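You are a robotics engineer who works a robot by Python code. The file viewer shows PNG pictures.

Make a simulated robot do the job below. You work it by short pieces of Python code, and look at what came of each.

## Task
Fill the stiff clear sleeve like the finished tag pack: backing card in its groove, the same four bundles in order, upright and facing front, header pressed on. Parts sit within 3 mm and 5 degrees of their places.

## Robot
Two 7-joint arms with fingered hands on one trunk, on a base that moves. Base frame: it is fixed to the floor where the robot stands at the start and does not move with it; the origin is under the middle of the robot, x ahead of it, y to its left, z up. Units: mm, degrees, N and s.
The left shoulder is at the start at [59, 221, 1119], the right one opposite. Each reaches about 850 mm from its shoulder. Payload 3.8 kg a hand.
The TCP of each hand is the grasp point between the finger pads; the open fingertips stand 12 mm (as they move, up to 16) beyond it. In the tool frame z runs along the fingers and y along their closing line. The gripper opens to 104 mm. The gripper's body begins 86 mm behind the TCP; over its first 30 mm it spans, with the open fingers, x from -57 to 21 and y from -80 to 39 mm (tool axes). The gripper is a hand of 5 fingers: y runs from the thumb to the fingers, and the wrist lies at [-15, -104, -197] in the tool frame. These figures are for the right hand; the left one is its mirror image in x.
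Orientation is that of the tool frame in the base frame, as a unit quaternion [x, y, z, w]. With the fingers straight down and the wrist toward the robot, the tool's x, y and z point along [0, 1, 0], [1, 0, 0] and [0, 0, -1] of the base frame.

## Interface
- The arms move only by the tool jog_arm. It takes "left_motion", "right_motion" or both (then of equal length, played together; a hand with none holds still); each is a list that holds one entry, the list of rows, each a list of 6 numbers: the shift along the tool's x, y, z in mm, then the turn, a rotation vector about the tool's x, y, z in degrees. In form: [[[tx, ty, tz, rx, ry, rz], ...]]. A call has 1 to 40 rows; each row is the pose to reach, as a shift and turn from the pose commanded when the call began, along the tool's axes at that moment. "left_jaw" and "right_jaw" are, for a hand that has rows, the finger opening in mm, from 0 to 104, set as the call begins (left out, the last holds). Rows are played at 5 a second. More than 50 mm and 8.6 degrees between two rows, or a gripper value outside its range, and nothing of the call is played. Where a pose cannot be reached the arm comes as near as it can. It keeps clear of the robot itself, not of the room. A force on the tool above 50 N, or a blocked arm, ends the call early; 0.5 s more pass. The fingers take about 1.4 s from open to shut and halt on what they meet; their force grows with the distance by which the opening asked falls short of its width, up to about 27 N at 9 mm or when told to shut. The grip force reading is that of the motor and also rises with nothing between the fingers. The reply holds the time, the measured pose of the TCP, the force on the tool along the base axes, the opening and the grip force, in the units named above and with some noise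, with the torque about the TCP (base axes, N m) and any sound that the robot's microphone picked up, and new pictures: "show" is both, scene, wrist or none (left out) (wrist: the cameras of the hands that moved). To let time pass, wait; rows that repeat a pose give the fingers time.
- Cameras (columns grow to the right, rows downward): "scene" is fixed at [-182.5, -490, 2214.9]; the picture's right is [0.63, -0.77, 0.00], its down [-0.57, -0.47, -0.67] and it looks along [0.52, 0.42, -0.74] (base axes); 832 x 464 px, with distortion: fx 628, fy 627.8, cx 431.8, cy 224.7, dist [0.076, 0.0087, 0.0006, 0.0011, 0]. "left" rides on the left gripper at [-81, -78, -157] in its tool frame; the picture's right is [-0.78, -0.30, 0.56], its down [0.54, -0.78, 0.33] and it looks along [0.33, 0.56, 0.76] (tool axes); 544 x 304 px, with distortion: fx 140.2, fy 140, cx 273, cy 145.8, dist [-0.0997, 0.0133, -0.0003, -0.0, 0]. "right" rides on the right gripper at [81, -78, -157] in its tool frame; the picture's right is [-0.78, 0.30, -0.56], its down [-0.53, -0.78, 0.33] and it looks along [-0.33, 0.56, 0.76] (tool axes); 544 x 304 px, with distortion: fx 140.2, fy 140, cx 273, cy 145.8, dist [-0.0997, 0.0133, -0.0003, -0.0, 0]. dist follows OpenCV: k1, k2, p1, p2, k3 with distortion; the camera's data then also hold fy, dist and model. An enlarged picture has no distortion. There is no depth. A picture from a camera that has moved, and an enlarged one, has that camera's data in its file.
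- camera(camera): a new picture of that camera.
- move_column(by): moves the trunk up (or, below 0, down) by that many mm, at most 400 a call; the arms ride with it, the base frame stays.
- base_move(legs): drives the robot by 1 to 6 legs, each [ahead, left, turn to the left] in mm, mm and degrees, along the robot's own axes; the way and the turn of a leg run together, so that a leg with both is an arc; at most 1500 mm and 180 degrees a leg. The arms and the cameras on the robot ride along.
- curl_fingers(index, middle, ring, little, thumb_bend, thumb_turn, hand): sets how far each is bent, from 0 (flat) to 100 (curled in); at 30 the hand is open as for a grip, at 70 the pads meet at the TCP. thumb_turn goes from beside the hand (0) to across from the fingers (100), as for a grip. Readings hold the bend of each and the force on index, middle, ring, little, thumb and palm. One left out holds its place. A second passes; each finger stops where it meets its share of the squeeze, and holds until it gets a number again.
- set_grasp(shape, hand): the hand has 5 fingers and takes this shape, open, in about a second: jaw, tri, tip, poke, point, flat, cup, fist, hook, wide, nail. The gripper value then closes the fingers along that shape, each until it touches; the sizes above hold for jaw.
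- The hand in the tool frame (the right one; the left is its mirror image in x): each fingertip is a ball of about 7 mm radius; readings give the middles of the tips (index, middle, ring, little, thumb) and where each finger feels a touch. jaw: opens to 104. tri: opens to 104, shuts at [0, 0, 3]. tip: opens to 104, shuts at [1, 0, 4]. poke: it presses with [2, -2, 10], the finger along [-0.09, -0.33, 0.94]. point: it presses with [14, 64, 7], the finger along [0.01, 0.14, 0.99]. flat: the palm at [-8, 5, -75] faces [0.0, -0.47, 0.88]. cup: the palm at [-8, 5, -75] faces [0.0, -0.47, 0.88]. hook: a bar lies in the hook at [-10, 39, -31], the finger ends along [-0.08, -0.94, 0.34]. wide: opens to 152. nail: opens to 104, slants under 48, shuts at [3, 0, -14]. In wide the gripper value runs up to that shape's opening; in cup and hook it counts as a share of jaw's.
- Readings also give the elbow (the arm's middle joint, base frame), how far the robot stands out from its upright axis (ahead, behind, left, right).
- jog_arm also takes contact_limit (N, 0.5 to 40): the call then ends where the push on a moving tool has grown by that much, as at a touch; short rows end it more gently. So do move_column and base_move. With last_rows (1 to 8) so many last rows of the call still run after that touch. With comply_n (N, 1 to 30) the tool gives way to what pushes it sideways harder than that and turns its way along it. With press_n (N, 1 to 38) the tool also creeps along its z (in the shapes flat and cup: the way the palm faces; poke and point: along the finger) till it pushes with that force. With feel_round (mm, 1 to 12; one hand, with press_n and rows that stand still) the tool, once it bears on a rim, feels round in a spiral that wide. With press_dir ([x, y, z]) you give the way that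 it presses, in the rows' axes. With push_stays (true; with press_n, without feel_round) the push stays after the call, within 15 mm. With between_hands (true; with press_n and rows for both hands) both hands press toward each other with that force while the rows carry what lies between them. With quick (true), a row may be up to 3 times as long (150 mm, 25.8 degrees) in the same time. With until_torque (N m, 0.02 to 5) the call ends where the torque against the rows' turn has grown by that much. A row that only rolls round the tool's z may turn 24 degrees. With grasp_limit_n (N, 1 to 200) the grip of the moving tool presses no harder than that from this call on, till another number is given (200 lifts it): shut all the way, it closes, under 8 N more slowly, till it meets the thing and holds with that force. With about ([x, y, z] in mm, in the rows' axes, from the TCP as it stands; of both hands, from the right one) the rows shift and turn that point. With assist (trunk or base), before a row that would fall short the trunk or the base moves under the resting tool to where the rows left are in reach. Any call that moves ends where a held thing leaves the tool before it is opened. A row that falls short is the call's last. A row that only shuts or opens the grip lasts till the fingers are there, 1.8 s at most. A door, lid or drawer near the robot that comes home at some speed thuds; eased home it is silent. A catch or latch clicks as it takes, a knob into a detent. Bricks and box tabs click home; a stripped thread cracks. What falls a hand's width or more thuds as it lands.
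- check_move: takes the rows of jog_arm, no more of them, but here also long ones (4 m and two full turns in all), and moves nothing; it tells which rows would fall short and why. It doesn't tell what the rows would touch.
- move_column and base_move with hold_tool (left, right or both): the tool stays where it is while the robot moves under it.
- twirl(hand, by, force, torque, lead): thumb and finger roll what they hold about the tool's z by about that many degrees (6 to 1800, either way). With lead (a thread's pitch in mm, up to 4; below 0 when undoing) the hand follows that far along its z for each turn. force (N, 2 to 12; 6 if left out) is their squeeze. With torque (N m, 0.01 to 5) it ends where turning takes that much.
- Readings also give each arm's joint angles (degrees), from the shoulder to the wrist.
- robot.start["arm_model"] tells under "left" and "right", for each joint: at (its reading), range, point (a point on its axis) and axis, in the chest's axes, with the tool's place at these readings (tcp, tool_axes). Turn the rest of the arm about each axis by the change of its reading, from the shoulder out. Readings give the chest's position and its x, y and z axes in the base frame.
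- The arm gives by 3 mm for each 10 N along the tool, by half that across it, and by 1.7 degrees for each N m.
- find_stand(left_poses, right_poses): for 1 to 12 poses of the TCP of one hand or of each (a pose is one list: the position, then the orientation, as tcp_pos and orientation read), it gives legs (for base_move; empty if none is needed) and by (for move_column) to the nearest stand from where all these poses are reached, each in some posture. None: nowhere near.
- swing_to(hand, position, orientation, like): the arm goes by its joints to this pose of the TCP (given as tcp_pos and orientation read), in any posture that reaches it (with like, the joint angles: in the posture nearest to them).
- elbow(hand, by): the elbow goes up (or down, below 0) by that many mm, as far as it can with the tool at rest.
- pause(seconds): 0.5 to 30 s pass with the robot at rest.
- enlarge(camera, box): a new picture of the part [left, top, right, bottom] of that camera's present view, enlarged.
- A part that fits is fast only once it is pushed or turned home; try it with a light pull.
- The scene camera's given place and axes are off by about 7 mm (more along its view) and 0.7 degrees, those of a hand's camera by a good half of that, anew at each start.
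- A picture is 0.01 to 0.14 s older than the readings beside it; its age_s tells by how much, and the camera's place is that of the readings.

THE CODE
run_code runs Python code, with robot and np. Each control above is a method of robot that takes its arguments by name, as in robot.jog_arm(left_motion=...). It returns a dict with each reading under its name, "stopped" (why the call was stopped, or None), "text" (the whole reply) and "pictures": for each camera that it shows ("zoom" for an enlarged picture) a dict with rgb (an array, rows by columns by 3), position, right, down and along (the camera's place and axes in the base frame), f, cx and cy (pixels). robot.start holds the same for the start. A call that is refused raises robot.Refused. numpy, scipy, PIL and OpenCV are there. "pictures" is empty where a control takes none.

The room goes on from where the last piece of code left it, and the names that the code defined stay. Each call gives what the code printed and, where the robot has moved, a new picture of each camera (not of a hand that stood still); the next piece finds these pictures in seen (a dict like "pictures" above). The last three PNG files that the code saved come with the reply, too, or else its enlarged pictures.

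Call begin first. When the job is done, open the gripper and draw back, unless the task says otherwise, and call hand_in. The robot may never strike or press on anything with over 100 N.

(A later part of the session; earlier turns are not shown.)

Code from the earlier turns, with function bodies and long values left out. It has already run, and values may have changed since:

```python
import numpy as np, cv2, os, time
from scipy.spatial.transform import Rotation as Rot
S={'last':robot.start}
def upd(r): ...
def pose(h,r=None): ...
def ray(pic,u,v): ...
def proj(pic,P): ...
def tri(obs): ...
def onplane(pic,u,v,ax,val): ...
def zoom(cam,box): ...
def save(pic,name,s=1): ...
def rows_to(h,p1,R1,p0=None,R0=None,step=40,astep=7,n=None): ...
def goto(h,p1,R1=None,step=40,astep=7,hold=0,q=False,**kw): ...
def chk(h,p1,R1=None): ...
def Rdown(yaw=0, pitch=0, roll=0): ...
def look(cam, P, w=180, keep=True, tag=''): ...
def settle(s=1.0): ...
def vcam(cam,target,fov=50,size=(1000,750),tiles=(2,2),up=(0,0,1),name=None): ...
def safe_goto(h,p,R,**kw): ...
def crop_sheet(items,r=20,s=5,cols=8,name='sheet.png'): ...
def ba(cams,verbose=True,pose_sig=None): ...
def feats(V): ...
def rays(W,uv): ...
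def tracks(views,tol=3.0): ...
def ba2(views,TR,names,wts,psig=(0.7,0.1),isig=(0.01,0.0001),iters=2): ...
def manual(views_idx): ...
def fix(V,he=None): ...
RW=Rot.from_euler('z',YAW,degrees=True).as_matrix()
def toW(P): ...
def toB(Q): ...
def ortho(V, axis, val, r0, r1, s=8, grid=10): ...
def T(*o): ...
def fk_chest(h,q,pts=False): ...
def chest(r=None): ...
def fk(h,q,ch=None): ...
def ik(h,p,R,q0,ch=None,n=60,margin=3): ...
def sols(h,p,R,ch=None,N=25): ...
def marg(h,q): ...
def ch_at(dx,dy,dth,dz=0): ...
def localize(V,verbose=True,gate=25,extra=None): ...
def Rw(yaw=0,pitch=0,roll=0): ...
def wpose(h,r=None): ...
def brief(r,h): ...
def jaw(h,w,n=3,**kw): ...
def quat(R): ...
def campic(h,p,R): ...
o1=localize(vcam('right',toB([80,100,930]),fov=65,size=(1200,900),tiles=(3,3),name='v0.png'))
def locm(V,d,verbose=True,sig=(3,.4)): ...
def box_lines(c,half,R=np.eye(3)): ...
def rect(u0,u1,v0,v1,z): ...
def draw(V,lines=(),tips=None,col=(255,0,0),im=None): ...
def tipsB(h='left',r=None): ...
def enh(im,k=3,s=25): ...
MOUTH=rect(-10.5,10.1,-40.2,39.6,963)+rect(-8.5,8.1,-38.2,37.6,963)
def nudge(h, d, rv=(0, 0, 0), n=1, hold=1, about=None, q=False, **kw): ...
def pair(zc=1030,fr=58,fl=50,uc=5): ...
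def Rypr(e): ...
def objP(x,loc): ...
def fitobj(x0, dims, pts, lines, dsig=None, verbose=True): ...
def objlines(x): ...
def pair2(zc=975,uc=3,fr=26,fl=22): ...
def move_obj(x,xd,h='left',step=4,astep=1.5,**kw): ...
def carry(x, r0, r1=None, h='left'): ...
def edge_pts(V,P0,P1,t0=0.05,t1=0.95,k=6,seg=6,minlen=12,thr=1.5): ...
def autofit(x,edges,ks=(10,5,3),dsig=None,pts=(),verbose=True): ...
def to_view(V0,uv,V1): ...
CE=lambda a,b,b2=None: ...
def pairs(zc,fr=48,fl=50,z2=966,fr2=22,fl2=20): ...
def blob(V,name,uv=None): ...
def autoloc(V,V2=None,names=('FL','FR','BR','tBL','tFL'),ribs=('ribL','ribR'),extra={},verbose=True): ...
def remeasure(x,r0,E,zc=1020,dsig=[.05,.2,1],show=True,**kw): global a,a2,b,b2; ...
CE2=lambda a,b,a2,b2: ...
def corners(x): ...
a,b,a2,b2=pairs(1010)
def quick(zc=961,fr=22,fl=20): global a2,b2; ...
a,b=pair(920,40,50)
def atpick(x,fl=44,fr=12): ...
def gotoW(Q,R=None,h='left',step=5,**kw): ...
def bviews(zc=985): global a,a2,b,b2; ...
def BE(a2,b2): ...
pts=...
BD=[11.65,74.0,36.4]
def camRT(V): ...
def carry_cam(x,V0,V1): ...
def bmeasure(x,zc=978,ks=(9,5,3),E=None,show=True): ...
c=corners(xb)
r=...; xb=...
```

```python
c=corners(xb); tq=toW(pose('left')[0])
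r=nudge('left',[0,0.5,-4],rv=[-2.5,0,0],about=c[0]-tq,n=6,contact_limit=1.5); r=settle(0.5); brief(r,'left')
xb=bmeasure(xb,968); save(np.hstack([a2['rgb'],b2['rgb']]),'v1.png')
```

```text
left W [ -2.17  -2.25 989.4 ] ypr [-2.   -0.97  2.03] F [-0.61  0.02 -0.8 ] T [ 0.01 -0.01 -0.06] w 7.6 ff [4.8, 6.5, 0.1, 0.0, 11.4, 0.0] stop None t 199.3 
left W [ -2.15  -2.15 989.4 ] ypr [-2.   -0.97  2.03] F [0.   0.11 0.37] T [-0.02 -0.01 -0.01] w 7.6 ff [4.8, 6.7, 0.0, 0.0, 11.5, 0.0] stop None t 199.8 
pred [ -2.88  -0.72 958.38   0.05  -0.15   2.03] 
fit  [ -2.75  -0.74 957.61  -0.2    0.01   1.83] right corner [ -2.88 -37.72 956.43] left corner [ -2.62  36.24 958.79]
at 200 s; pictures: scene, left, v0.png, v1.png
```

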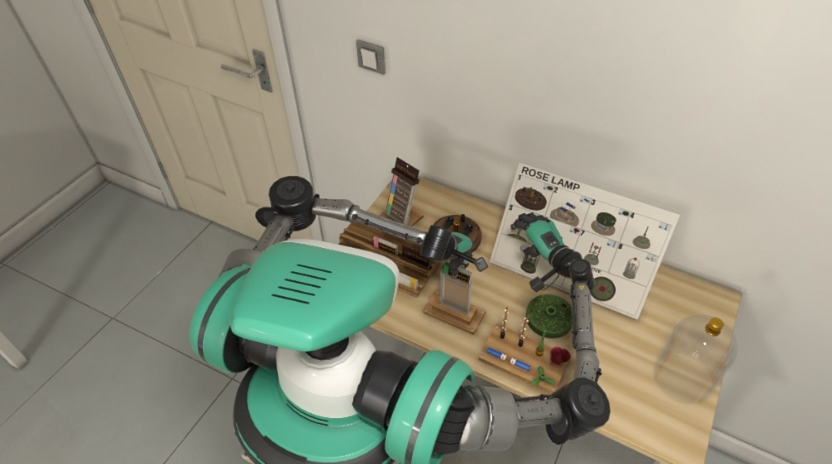

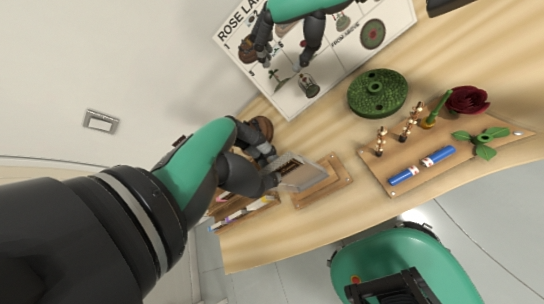

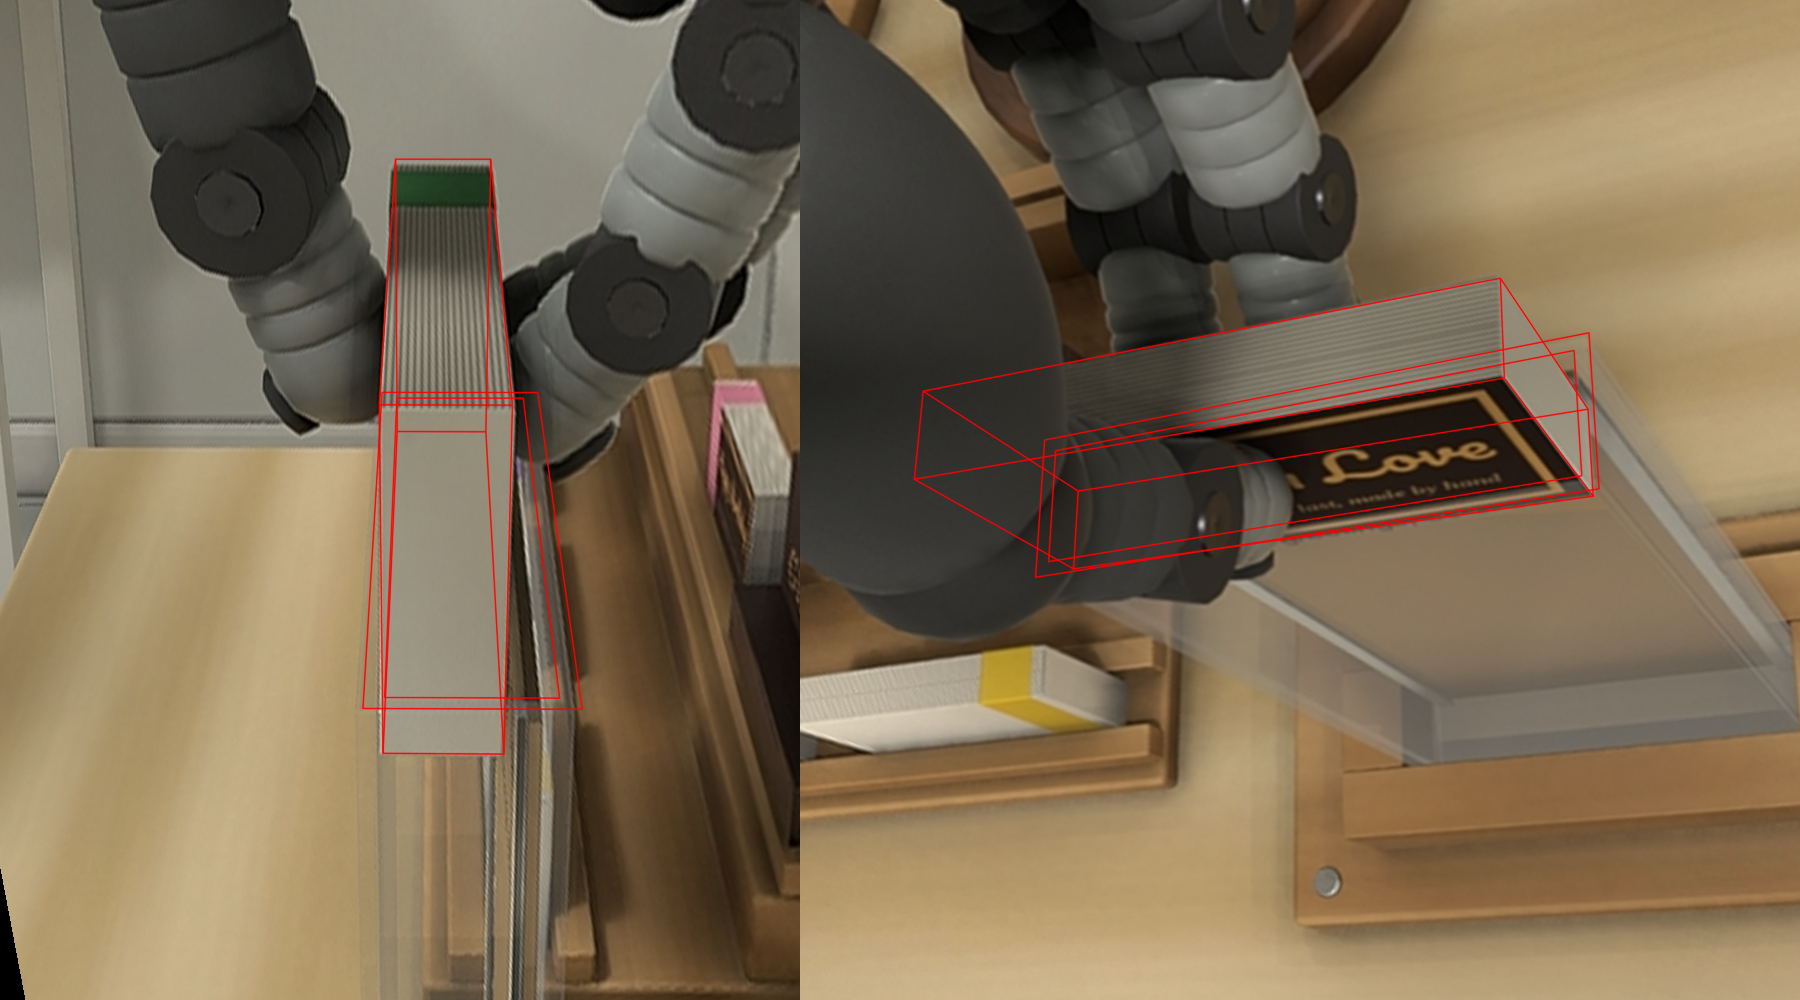

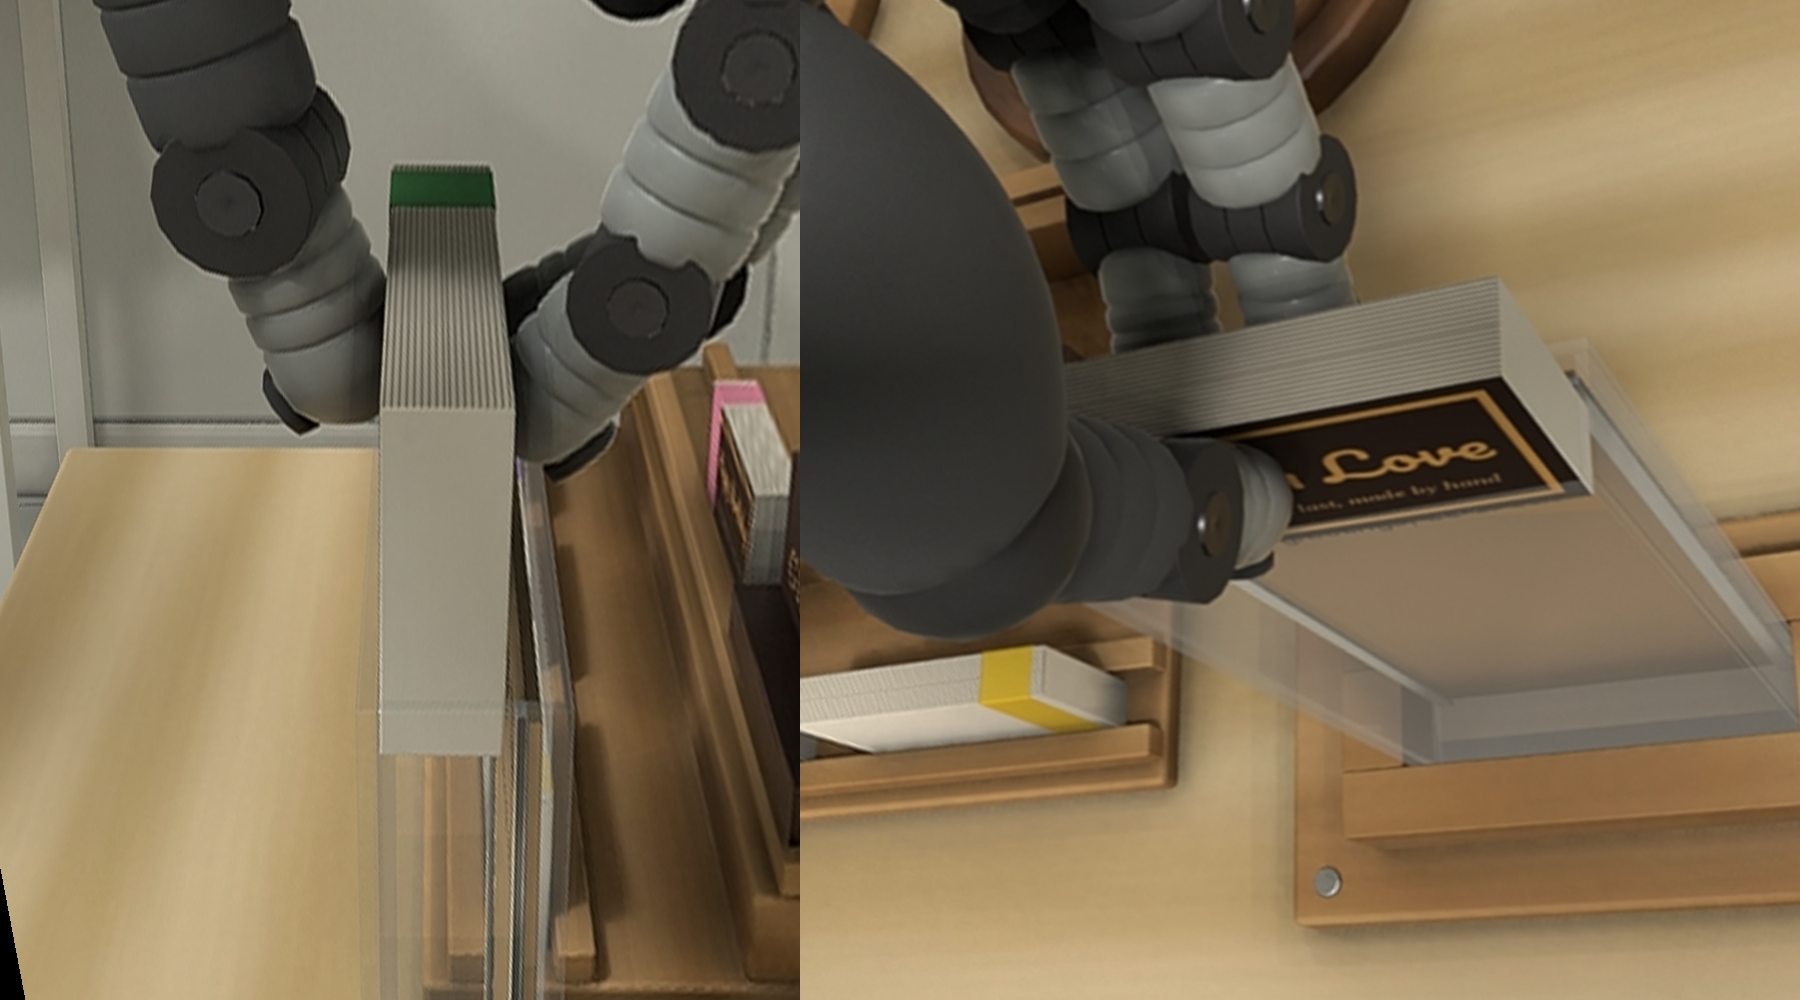

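```python
def sounds(r): return [l for l in r['text'].split('\n') if not l.startswith(('left','right','time','trunk','robot','stands','chest'))]
r=move_obj(xb,np.r_[-2.1,-0.3,946.5,0,0,0],contact_limit=1.5,step=1.5,astep=0.5); r=settle(0.5); brief(r,'left')
xb=bmeasure(xb,962); save(np.hstack([a2['rgb'],b2['rgb']]),'v1.png')
```

```text
left W [ -1.82  -0.99 977.7 ] ypr [-2.1  -1.2   0.18] F [-0.27 -0.35  0.1 ] T [-0.02 -0.03  0.01] w 7.6 ff [4.9, 6.6, 0.0, 0.0, 11.4, 0.0] stop None t 201.8 
left W [ -1.82  -0.99 977.8 ] ypr [-2.1  -1.2   0.18] F [ 0.26  0.46 -0.35] T [0.01 0.01 0.03] w 7.6 ff [4.8, 6.6, 0.0, 0.0, 11.4, 0.1] stop None t 202.3 
pred [ -2.44  -0.14 946.59  -0.22   0.24   0.18] 
fit  [ -2.87  -0.46 947.03  -0.26   0.46  -0.14] right corner [ -3.03 -37.46 947.12] left corner [ -2.7   36.54 946.95]
at 202 s; pictures: scene, left, v0.png, v1.png
```

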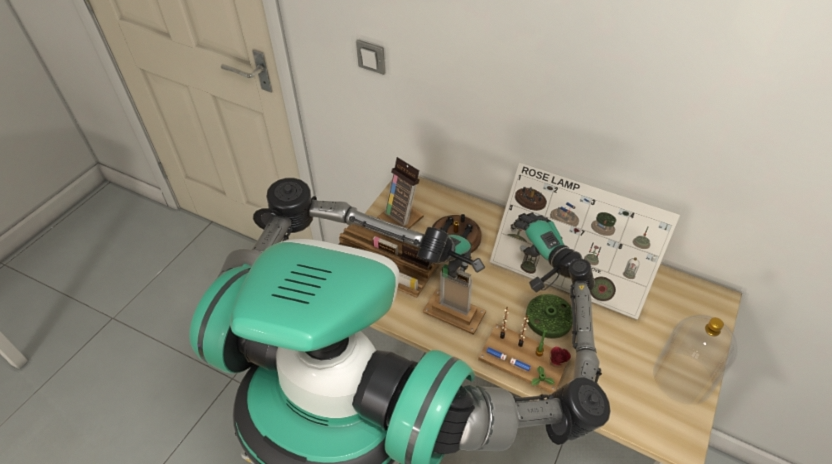

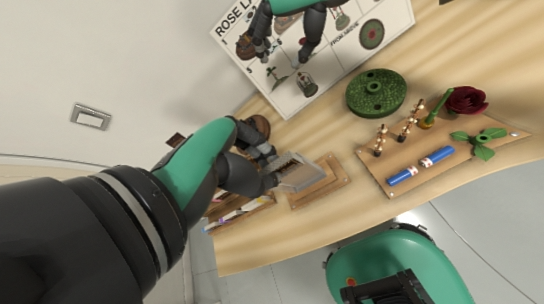

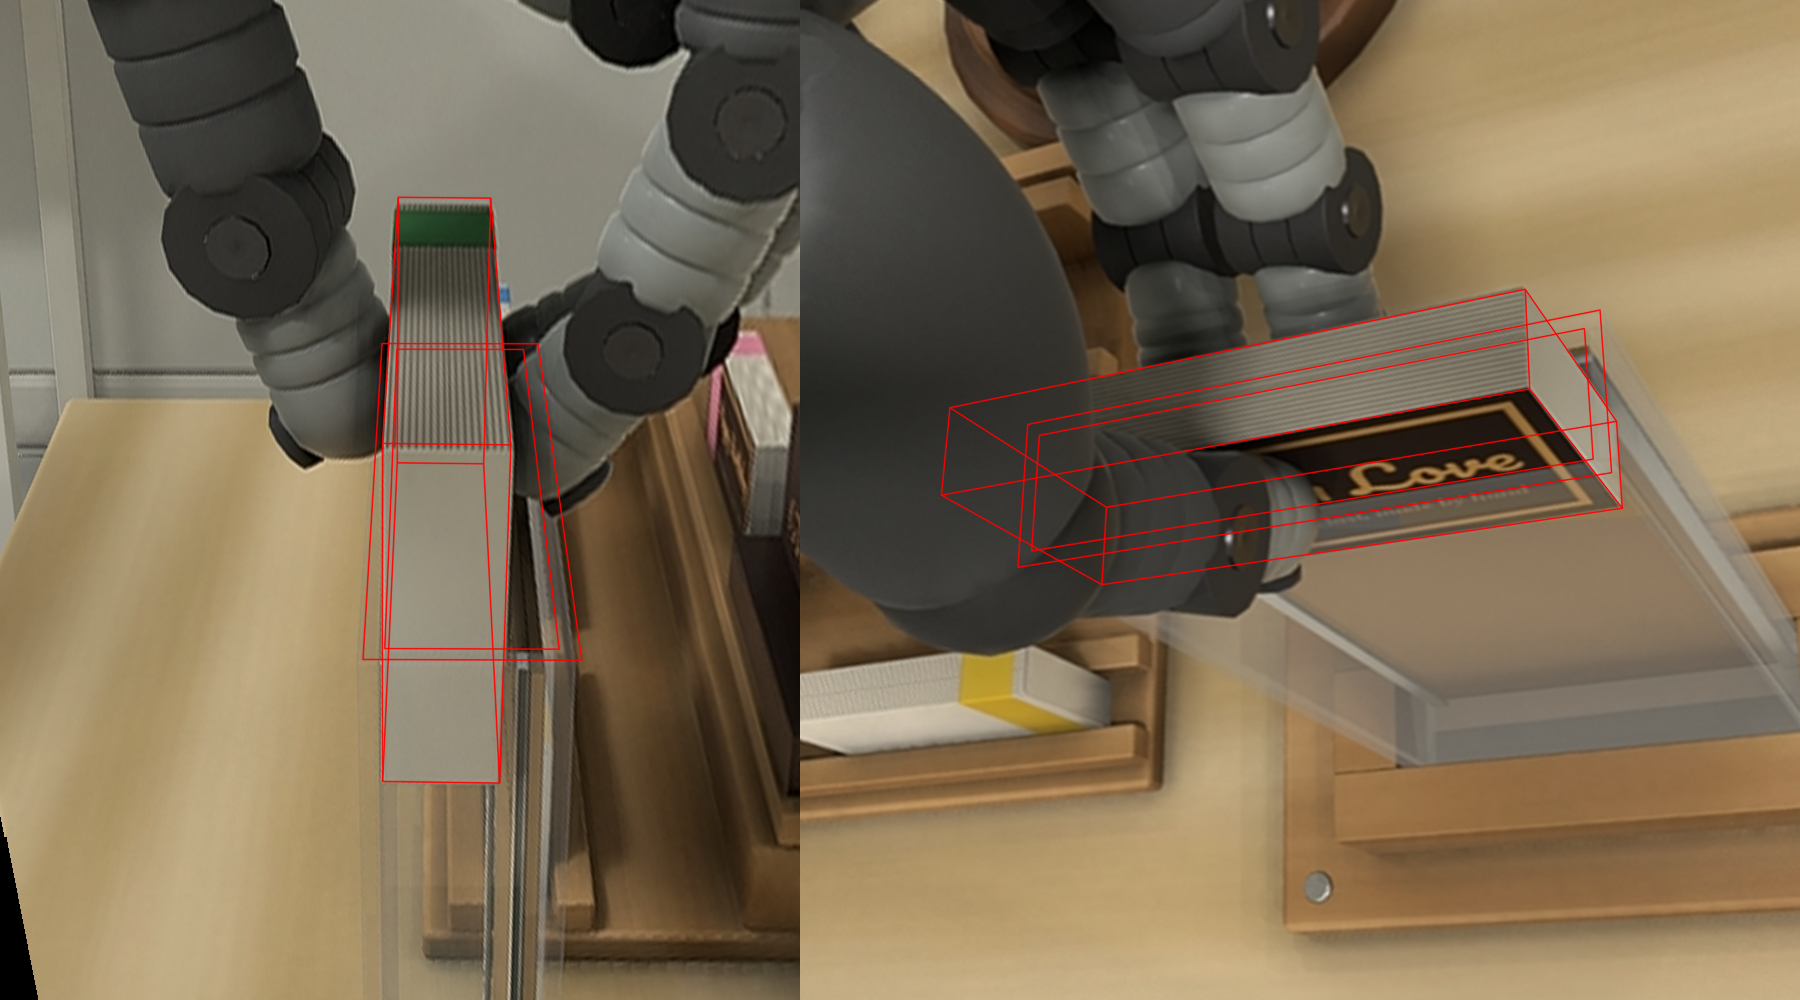

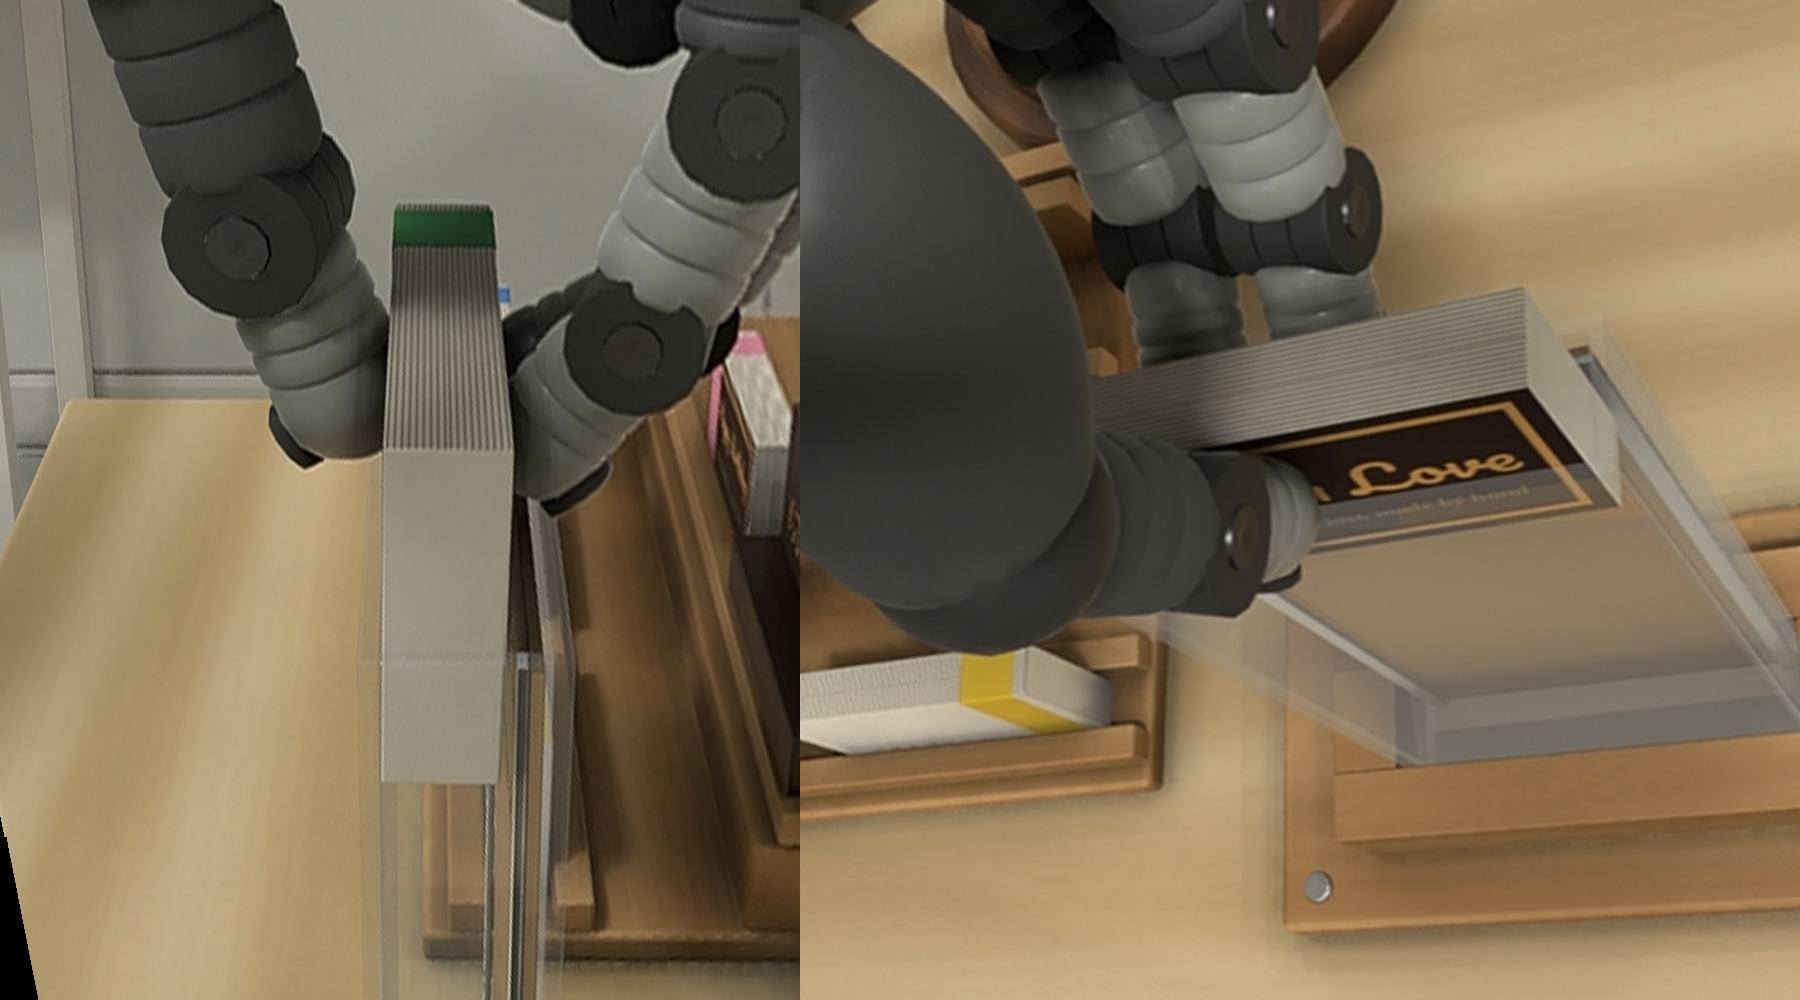

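```python
r=jaw('left',19,n=6); brief(r,'left'); print(sounds(r))
r=nudge('left',[0,0,40],n=5); print(sounds(r)); r=settle(1); print(sounds(r))
def state():
    a6=vcam('right',toB([0,0,900]),fov=36,size=(600,1100),tiles=(1,3)); a6['Pv']=o1['Pv']
    s6=vcam('scene',toB([0,0,890]),fov=6.5,size=(900,1100),tiles=(1,2))
    save(np.hstack([a6['rgb'],s6['rgb']]),'v0.png'); return a6,s6
a6,s6=state()
```

```text
left W [ -1.82  -0.99 978.  ] ypr [-2.1  -1.2   0.18] F [ 0.11  0.15 -0.18] T [-0.02 -0.03 -0.01] w 18.7 ff [0.0, 0.0, 0.0, 0.1, 0.0, 0.1] stop None t 204.4 {'heard': 'thud'}
['heard: thud']
left W [  -2.49   -0.76 1017.7 ] ypr [-2.1  -1.2   0.18] F [ 0.33  0.14 -0.2 ] T [ 0.01 -0.   -0.03] w 18.7 ff [0.0, 0.0, 0.0, 0.0, 0.0, 0.0] stop None t 205.8 
[]
[]
at 207 s; pictures: scene, left, v0.png
```

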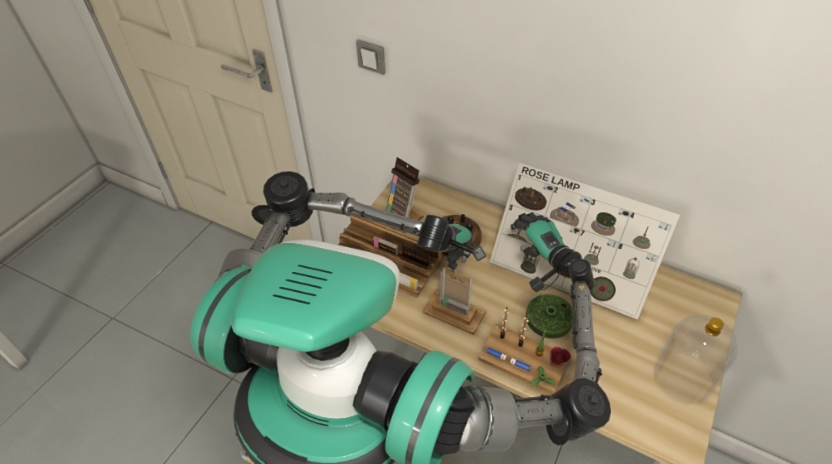

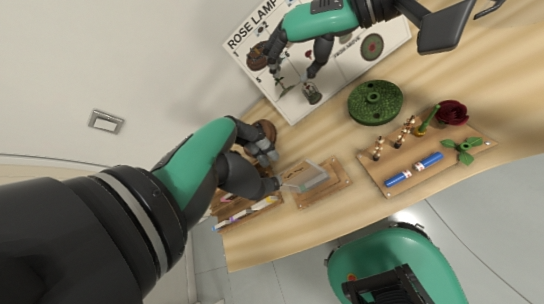

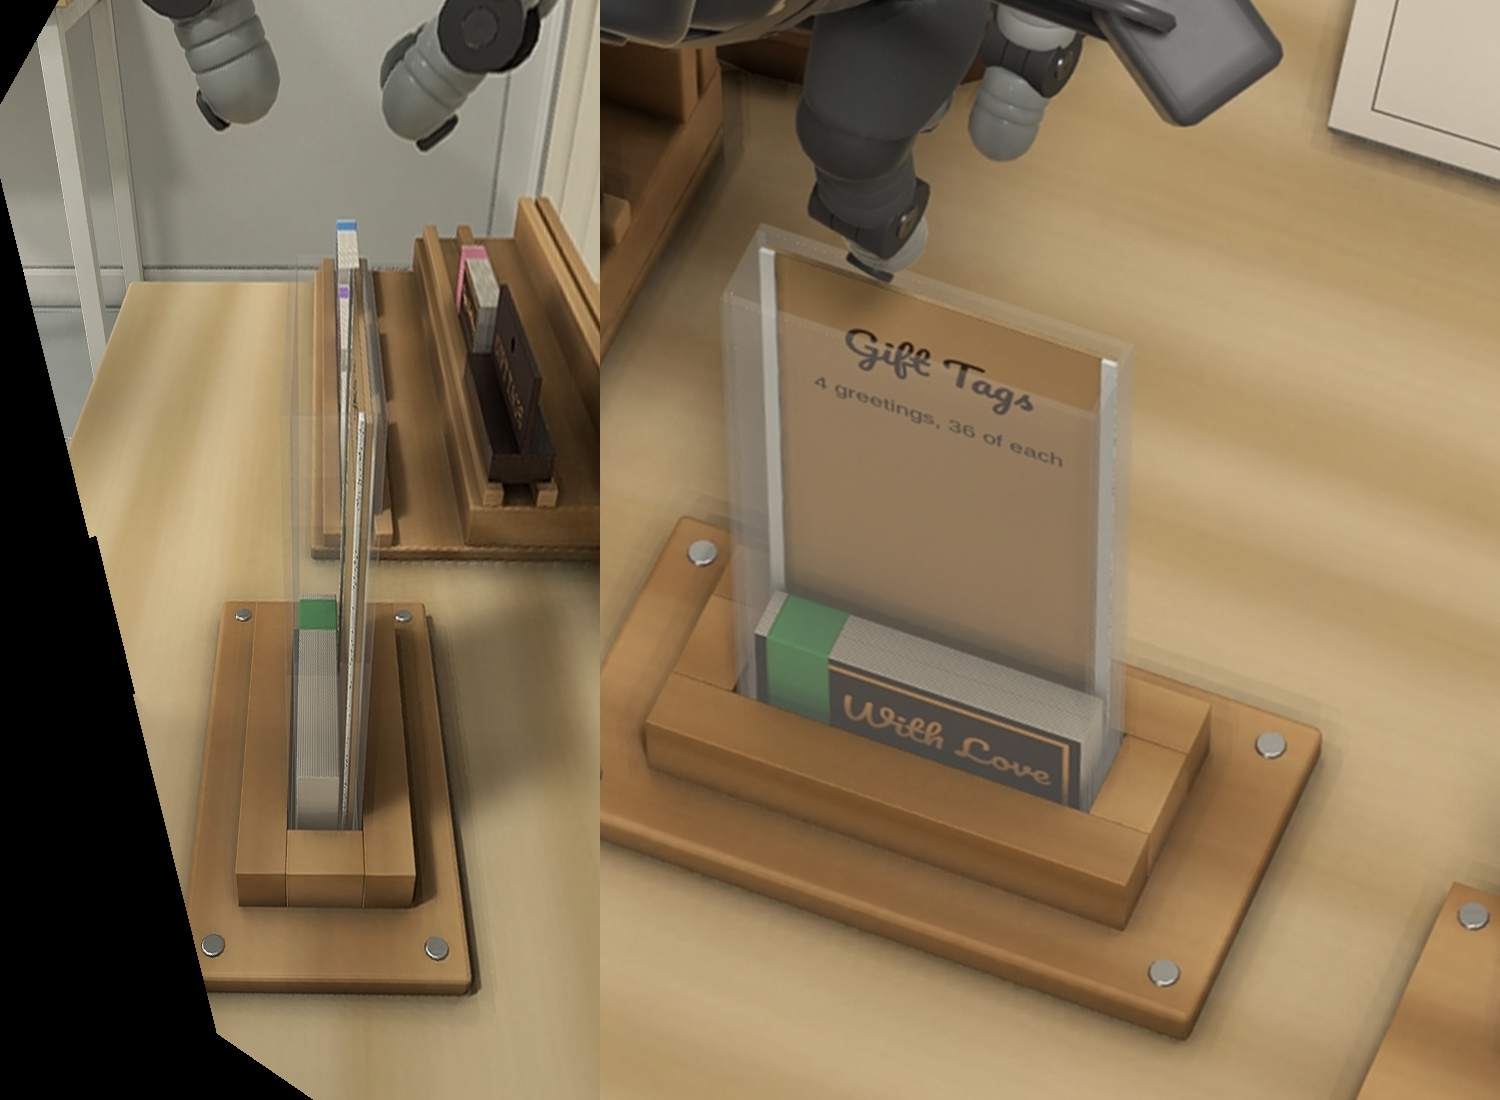

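```python
r=safe_goto('left',toB([14.6,157.3,1015]),Rw(),left_jaw=32,step=30)
r=safe_goto('left',toB([14.6,157.3,870]),Rw(),step=20); r=settle(1); brief(r,'left'); print(r['left_joint angles'])
xy=np.r_[14.6,157.3,843-36.4,0,0,0,BD]
a5,b5=atpick(xy)
def chk_path(h,wps):
    p0,R0=pose(h); rows=[]
    for p,R in wps:
        rows.append([float(x) for x in np.r_[R0.T@(p-p0),Rot.from_matrix(R0.T@R).as_rotvec(degrees=True)]])
    return robot.check_move(**{h+'_motion':[rows]})['text'].split('\n')[0]
for TT in ([-65,230],[-65,260],[-65,300]):
    print(TT,chk_path('left',[(toB([*TT,900]),Rw(0)),(toB([*TT,900]),Rw(-55)),(toB([*TT,900]),Rw(-110)),(toB([*TT,832]),Rw(-110)),(toB([*TT,900]),Rw(-110)),(toB([*TT,900]),Rw(-50)),(toB([*TT,900]),Rw(10)),(toB([*TT,900]),Rw(70)),(toB([*TT,832]),Rw(70))]))
```

```text
left W [  14.57  158.4  1016.4 ] ypr [ 0.42 -0.07  0.09] F [ 0.31 -0.47 -0.2 ] T [-0.02 -0.02  0.04] w 31.4 ff [0.0, 0.0, 0.1, 0.0, 0.1, 0.0] stop None t 208.5 
left W [ 16.25 155.61 869.  ] ypr [-0.23  0.15 -0.18] F [-0.23  0.86 -0.1 ] T [ 0.02 -0.   -0.01] w 31.4 ff [0.0, 0.1, 0.1, 0.0, 0.0, 0.0] stop None t 210.5 
left W [ 16.27 155.71 869.4 ] ypr [-0.23  0.13 -0.34] F [ 0.54 -0.3  -0.15] T [0.01 0.03 0.01] w 31.4 ff [0.0, 0.0, 0.0, 0.0, 0.1, 0.0] stop None t 211.5 
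[85.2, 46.6, -101.0, 114.2, 37.9, -66.7, 82.2]
[[ 38.75 147.8  866.1 ]
 [ 39.51 163.6  865.81]
 [ -7.62 156.19 866.84]]
[-65, 230] every row is in reach
[-65, 260] every row is in reach
[-65, 300] every row is in reach
at 211 s; pictures: scene, left, v0.png
```

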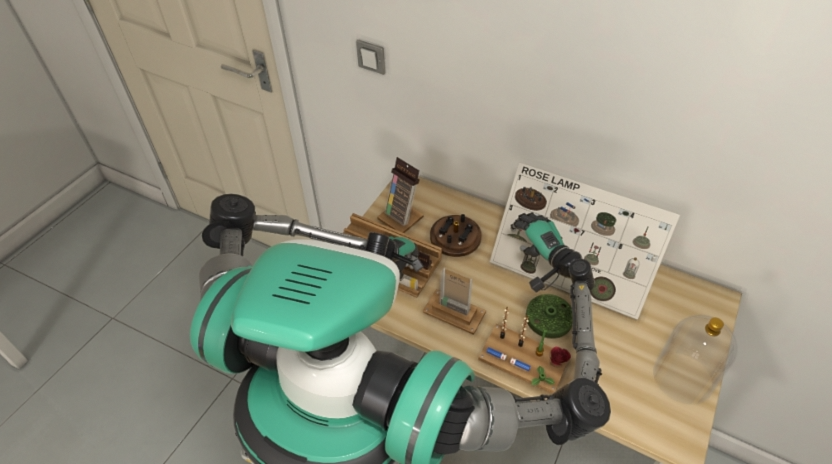

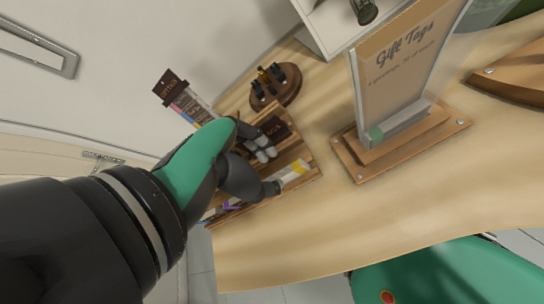

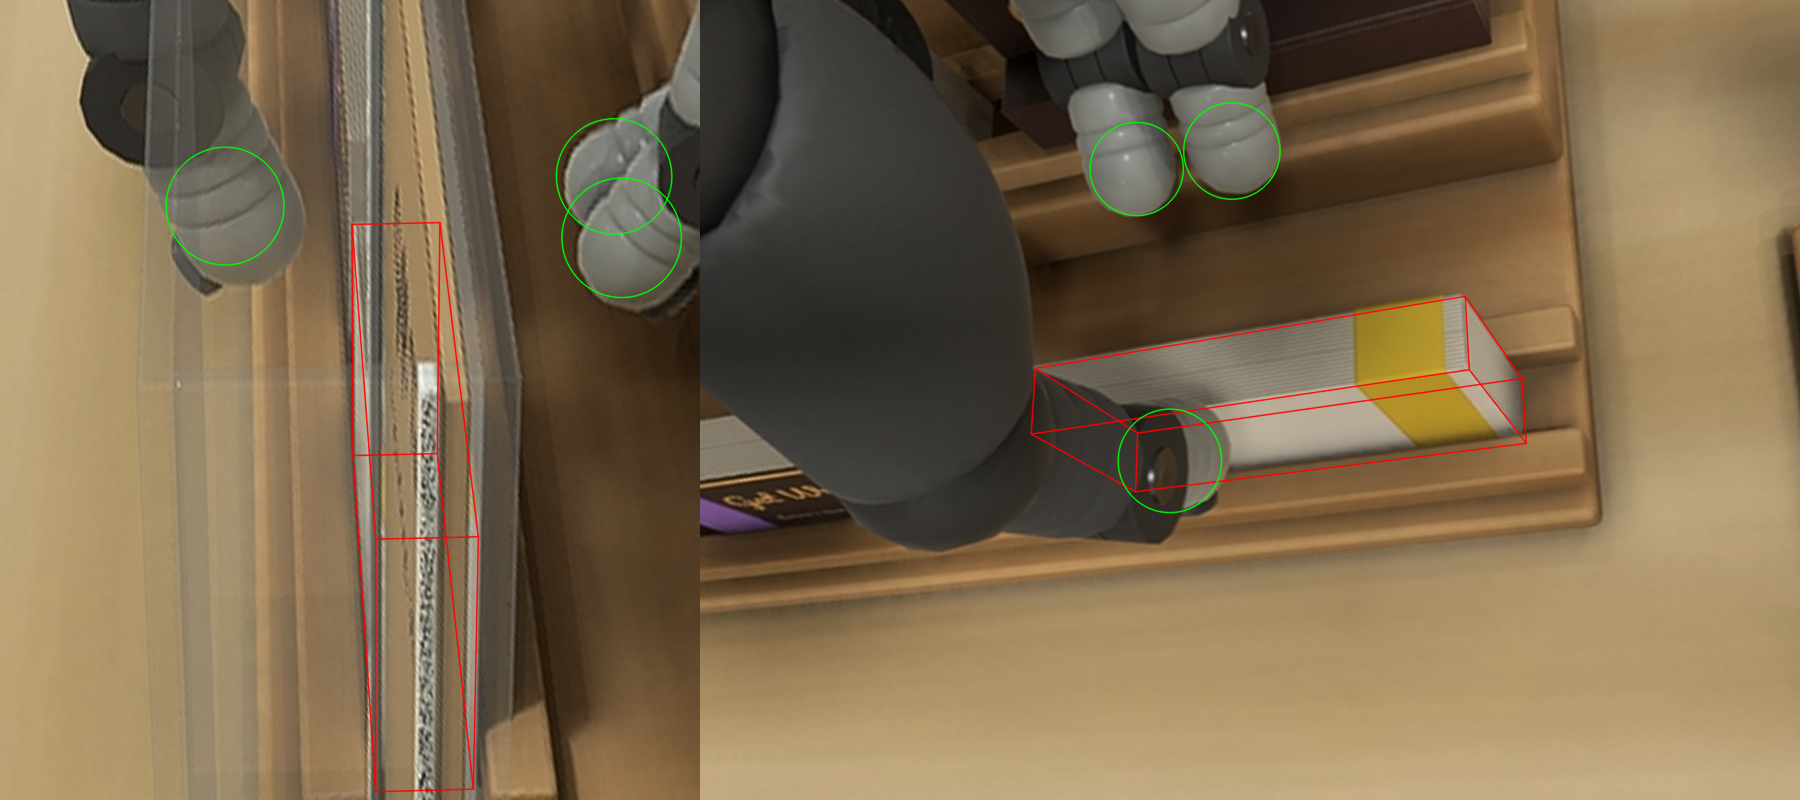

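```python
r=jaw('left',27,n=3)
r=gotoW([14.6,157.3,838.5],Rw(),contact_limit=3); r=settle(0.5); brief(r,'left')
r=jaw('left',0,n=8,grasp_limit_n=12); r=settle(0.5); brief(r,'left'); print(r['left_fingertips'],r['left_touch'])
r0=S['last']
if r['left_finger forces'][4]>5:
    r=nudge('left',[0,0,30],n=6,contact_limit=4)
    r=goto('left',toB([-20,190,905]),Rw(),step=20)
    r=safe_goto('left',toB([-65,260,905]),Rw(),step=25)
    r=safe_goto('left',toB([-65,260,905]),Rw(-110),astep=6); r=settle(1); brief(r,'left'); print(r['left_joint angles'])
    xy=carry(xy,r0); print(xy)
    a5=vcam('right',toB([-65,260,880]),fov=18,size=(900,800),tiles=(1,1)); a5['Pv']=o1['Pv']
    b5=vcam('left',toB([-65,260,880]),fov=44,size=(900,800),tiles=(2,2))
    save(np.hstack([draw(a5,objlines(xy)),draw(b5,objlines(xy))]),'v0.png')
```

```text
left W [ 13.92 158.22 837.4 ] ypr [ 0.26 -0.14  0.18] F [ 0.27 -0.16  0.2 ] T [-0.01  0.02  0.01] w 26.6 ff [0.0, 0.0, 0.0, 0.1, 0.0, 0.0] stop None t 214.5 
left W [ 14.12 158.19 837.  ] ypr [ 0.1  -0.15  0.18] F [ 0.01  0.29 -0.25] T [-0.   -0.01  0.01] w 26.6 ff [0.1, 0.0, 0.0, 0.0, 0.1, 0.0] stop None t 215.0 
left W [ 14.31 158.15 837.  ] ypr [ 0.1  -0.15  0.18] F [ 0.33 -0.57  0.26] T [-0.04 -0.03 -0.06] w 7.1 ff [5.2, 5.8, 0.0, 0.0, 10.7, 0.0] stop None t 218.0 
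[[-7.7, 8.9, 3.6], [9.5, 9.8, 3.8], [25.3, -5.7, -65.2], [36.8, -5.4, -71.4], [-0.7, -11.6, 3.1]] [[-8.3, 6.4, 3.8], [9.1, 5.6, 3.8], None, None, [-0.5, -6.3, 2.9]]
left W [ 13.94 158.83 868.  ] ypr [ 0.1  -0.15  0.18] F [-0.8  -0.45 -0.7 ] T [-0.01 -0.04  0.04] w 7.0 ff [5.2, 5.7, 0.0, 0.1, 10.9, 0.0] stop None t 219.6 
left W [-20.99 187.57 904.8 ] ypr [ 0.1  -0.07  0.09] F [-0.35  0.27  0.  ] T [ 0.02 -0.02  0.  ] w 7.1 ff [4.8, 6.6, 0.1, 0.0, 11.3, 0.1] stop None t 220.7 
left W [-64.9  261.46 904.6 ] ypr [ 0.1  -0.07  0.09] F [-0.53 -0.1  -0.9 ] T [ 0.   -0.04  0.01] w 7.1 ff [4.9, 6.4, 0.0, 0.0, 11.3, 0.1] stop None t 222.1 
left W [-64.61 260.89 905.5 ] ypr [-110.41   -0.03    0.34] F [-0.02 -0.1   0.4 ] T [0.02 0.01 0.01] w 7.1 ff [4.8, 6.3, 0.0, 0.0, 11.1, 0.0] stop None t 226.2 
left W [-64.71 260.91 905.7 ] ypr [-110.18   -0.04    0.46] F [ 0.08  0.03 -0.27] T [-0.01  0.03  0.01] w 7.1 ff [4.9, 6.2, 0.0, 0.0, 11.1, 0.1] stop None t 227.2 
[88.4, 64.4, -96.6, 99.9, 122.5, -70.5, -84.8]
[ -65.48  260.83  875.3  -110.28   -0.11    0.28   11.65   74.     36.4 ]
at 227 s; pictures: scene, left, v0.png
```

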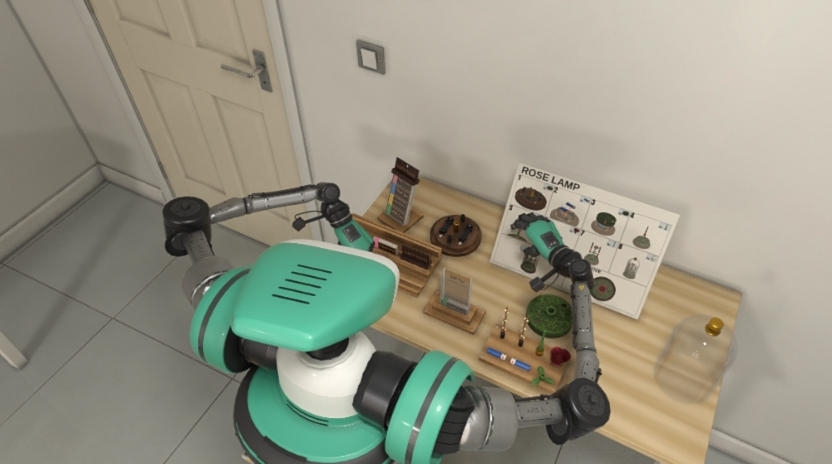

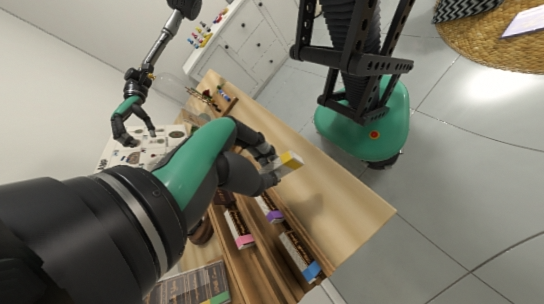

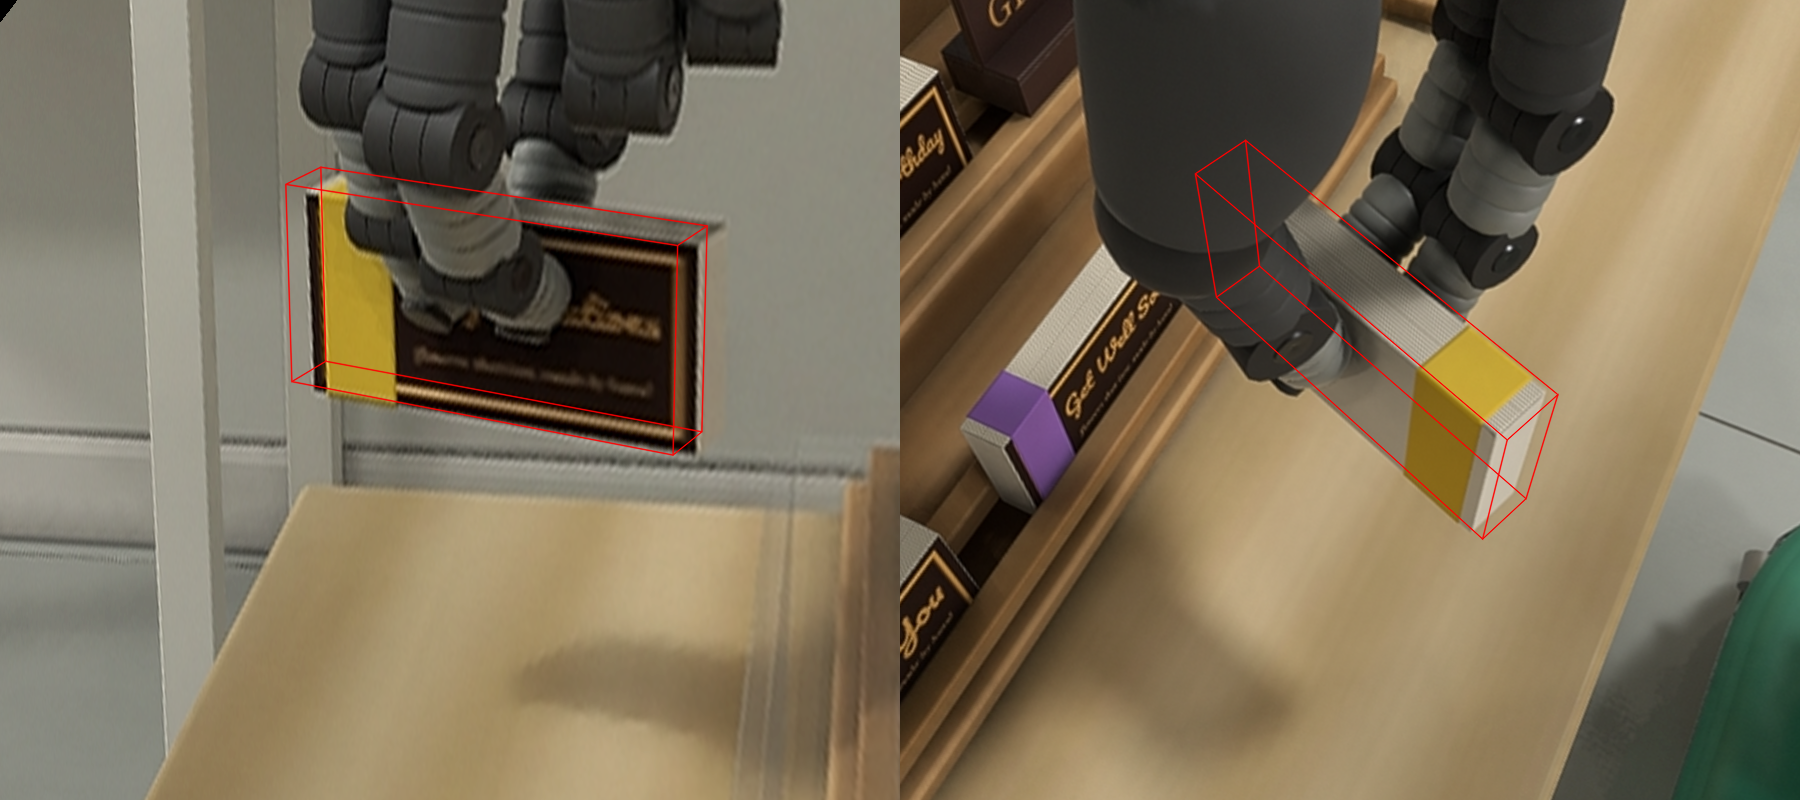

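```python
r=nudge('left',[0,0,-63],n=6,contact_limit=3)
r=nudge('left',[0,0,-18],n=18,hold=0,contact_limit=2); r=settle(0.5); brief(r,'left'); print(r['left_fingertips'])
a5=vcam('right',toB([-65,260,820]),fov=18,size=(900,800),tiles=(1,1)); a5['Pv']=o1['Pv']
b5=vcam('left',toB([-65,260,820]),fov=44,size=(900,800),tiles=(2,2))
save(np.hstack([a5['rgb'],b5['rgb']]),'v0.png')
```

```text
left W [-64.53 260.77 842.3 ] ypr [-110.18   -0.04    0.46] F [ 0.53 -0.41  0.  ] T [ 0.01 -0.   -0.02] w 7.1 ff [4.8, 6.3, 0.0, 0.0, 11.1, 0.1] stop None t 230.3 
left W [-64.67 261.61 829.3 ] ypr [-110.18   -0.04    0.46] F [0.63 1.1  1.5 ] T [0.01 0.03 0.02] w 7.1 ff [5.1, 6.2, 0.0, 0.0, 11.6, 0.0] stop stopped in row 15 (left hand): the force on the tool changed by as much as was asked; the commanded pose now lies on the row's line, as far along as the tool got t 233.8 
left W [-64.67 261.61 829.3 ] ypr [-110.18   -0.04    0.46] F [-0.12 -0.17  1.1 ] T [0.04 0.   0.01] w 7.1 ff [5.0, 6.4, 0.0, 0.1, 11.6, 0.1] stop None t 234.4 
[[-7.7, 8.9, 3.6], [7.2, 9.9, 3.1], [25.2, -4.2, -65.3], [36.8, -5.4, -71.4], [-0.7, -11.6, 3.1]]
at 234 s; pictures: scene, left, v0.png
```

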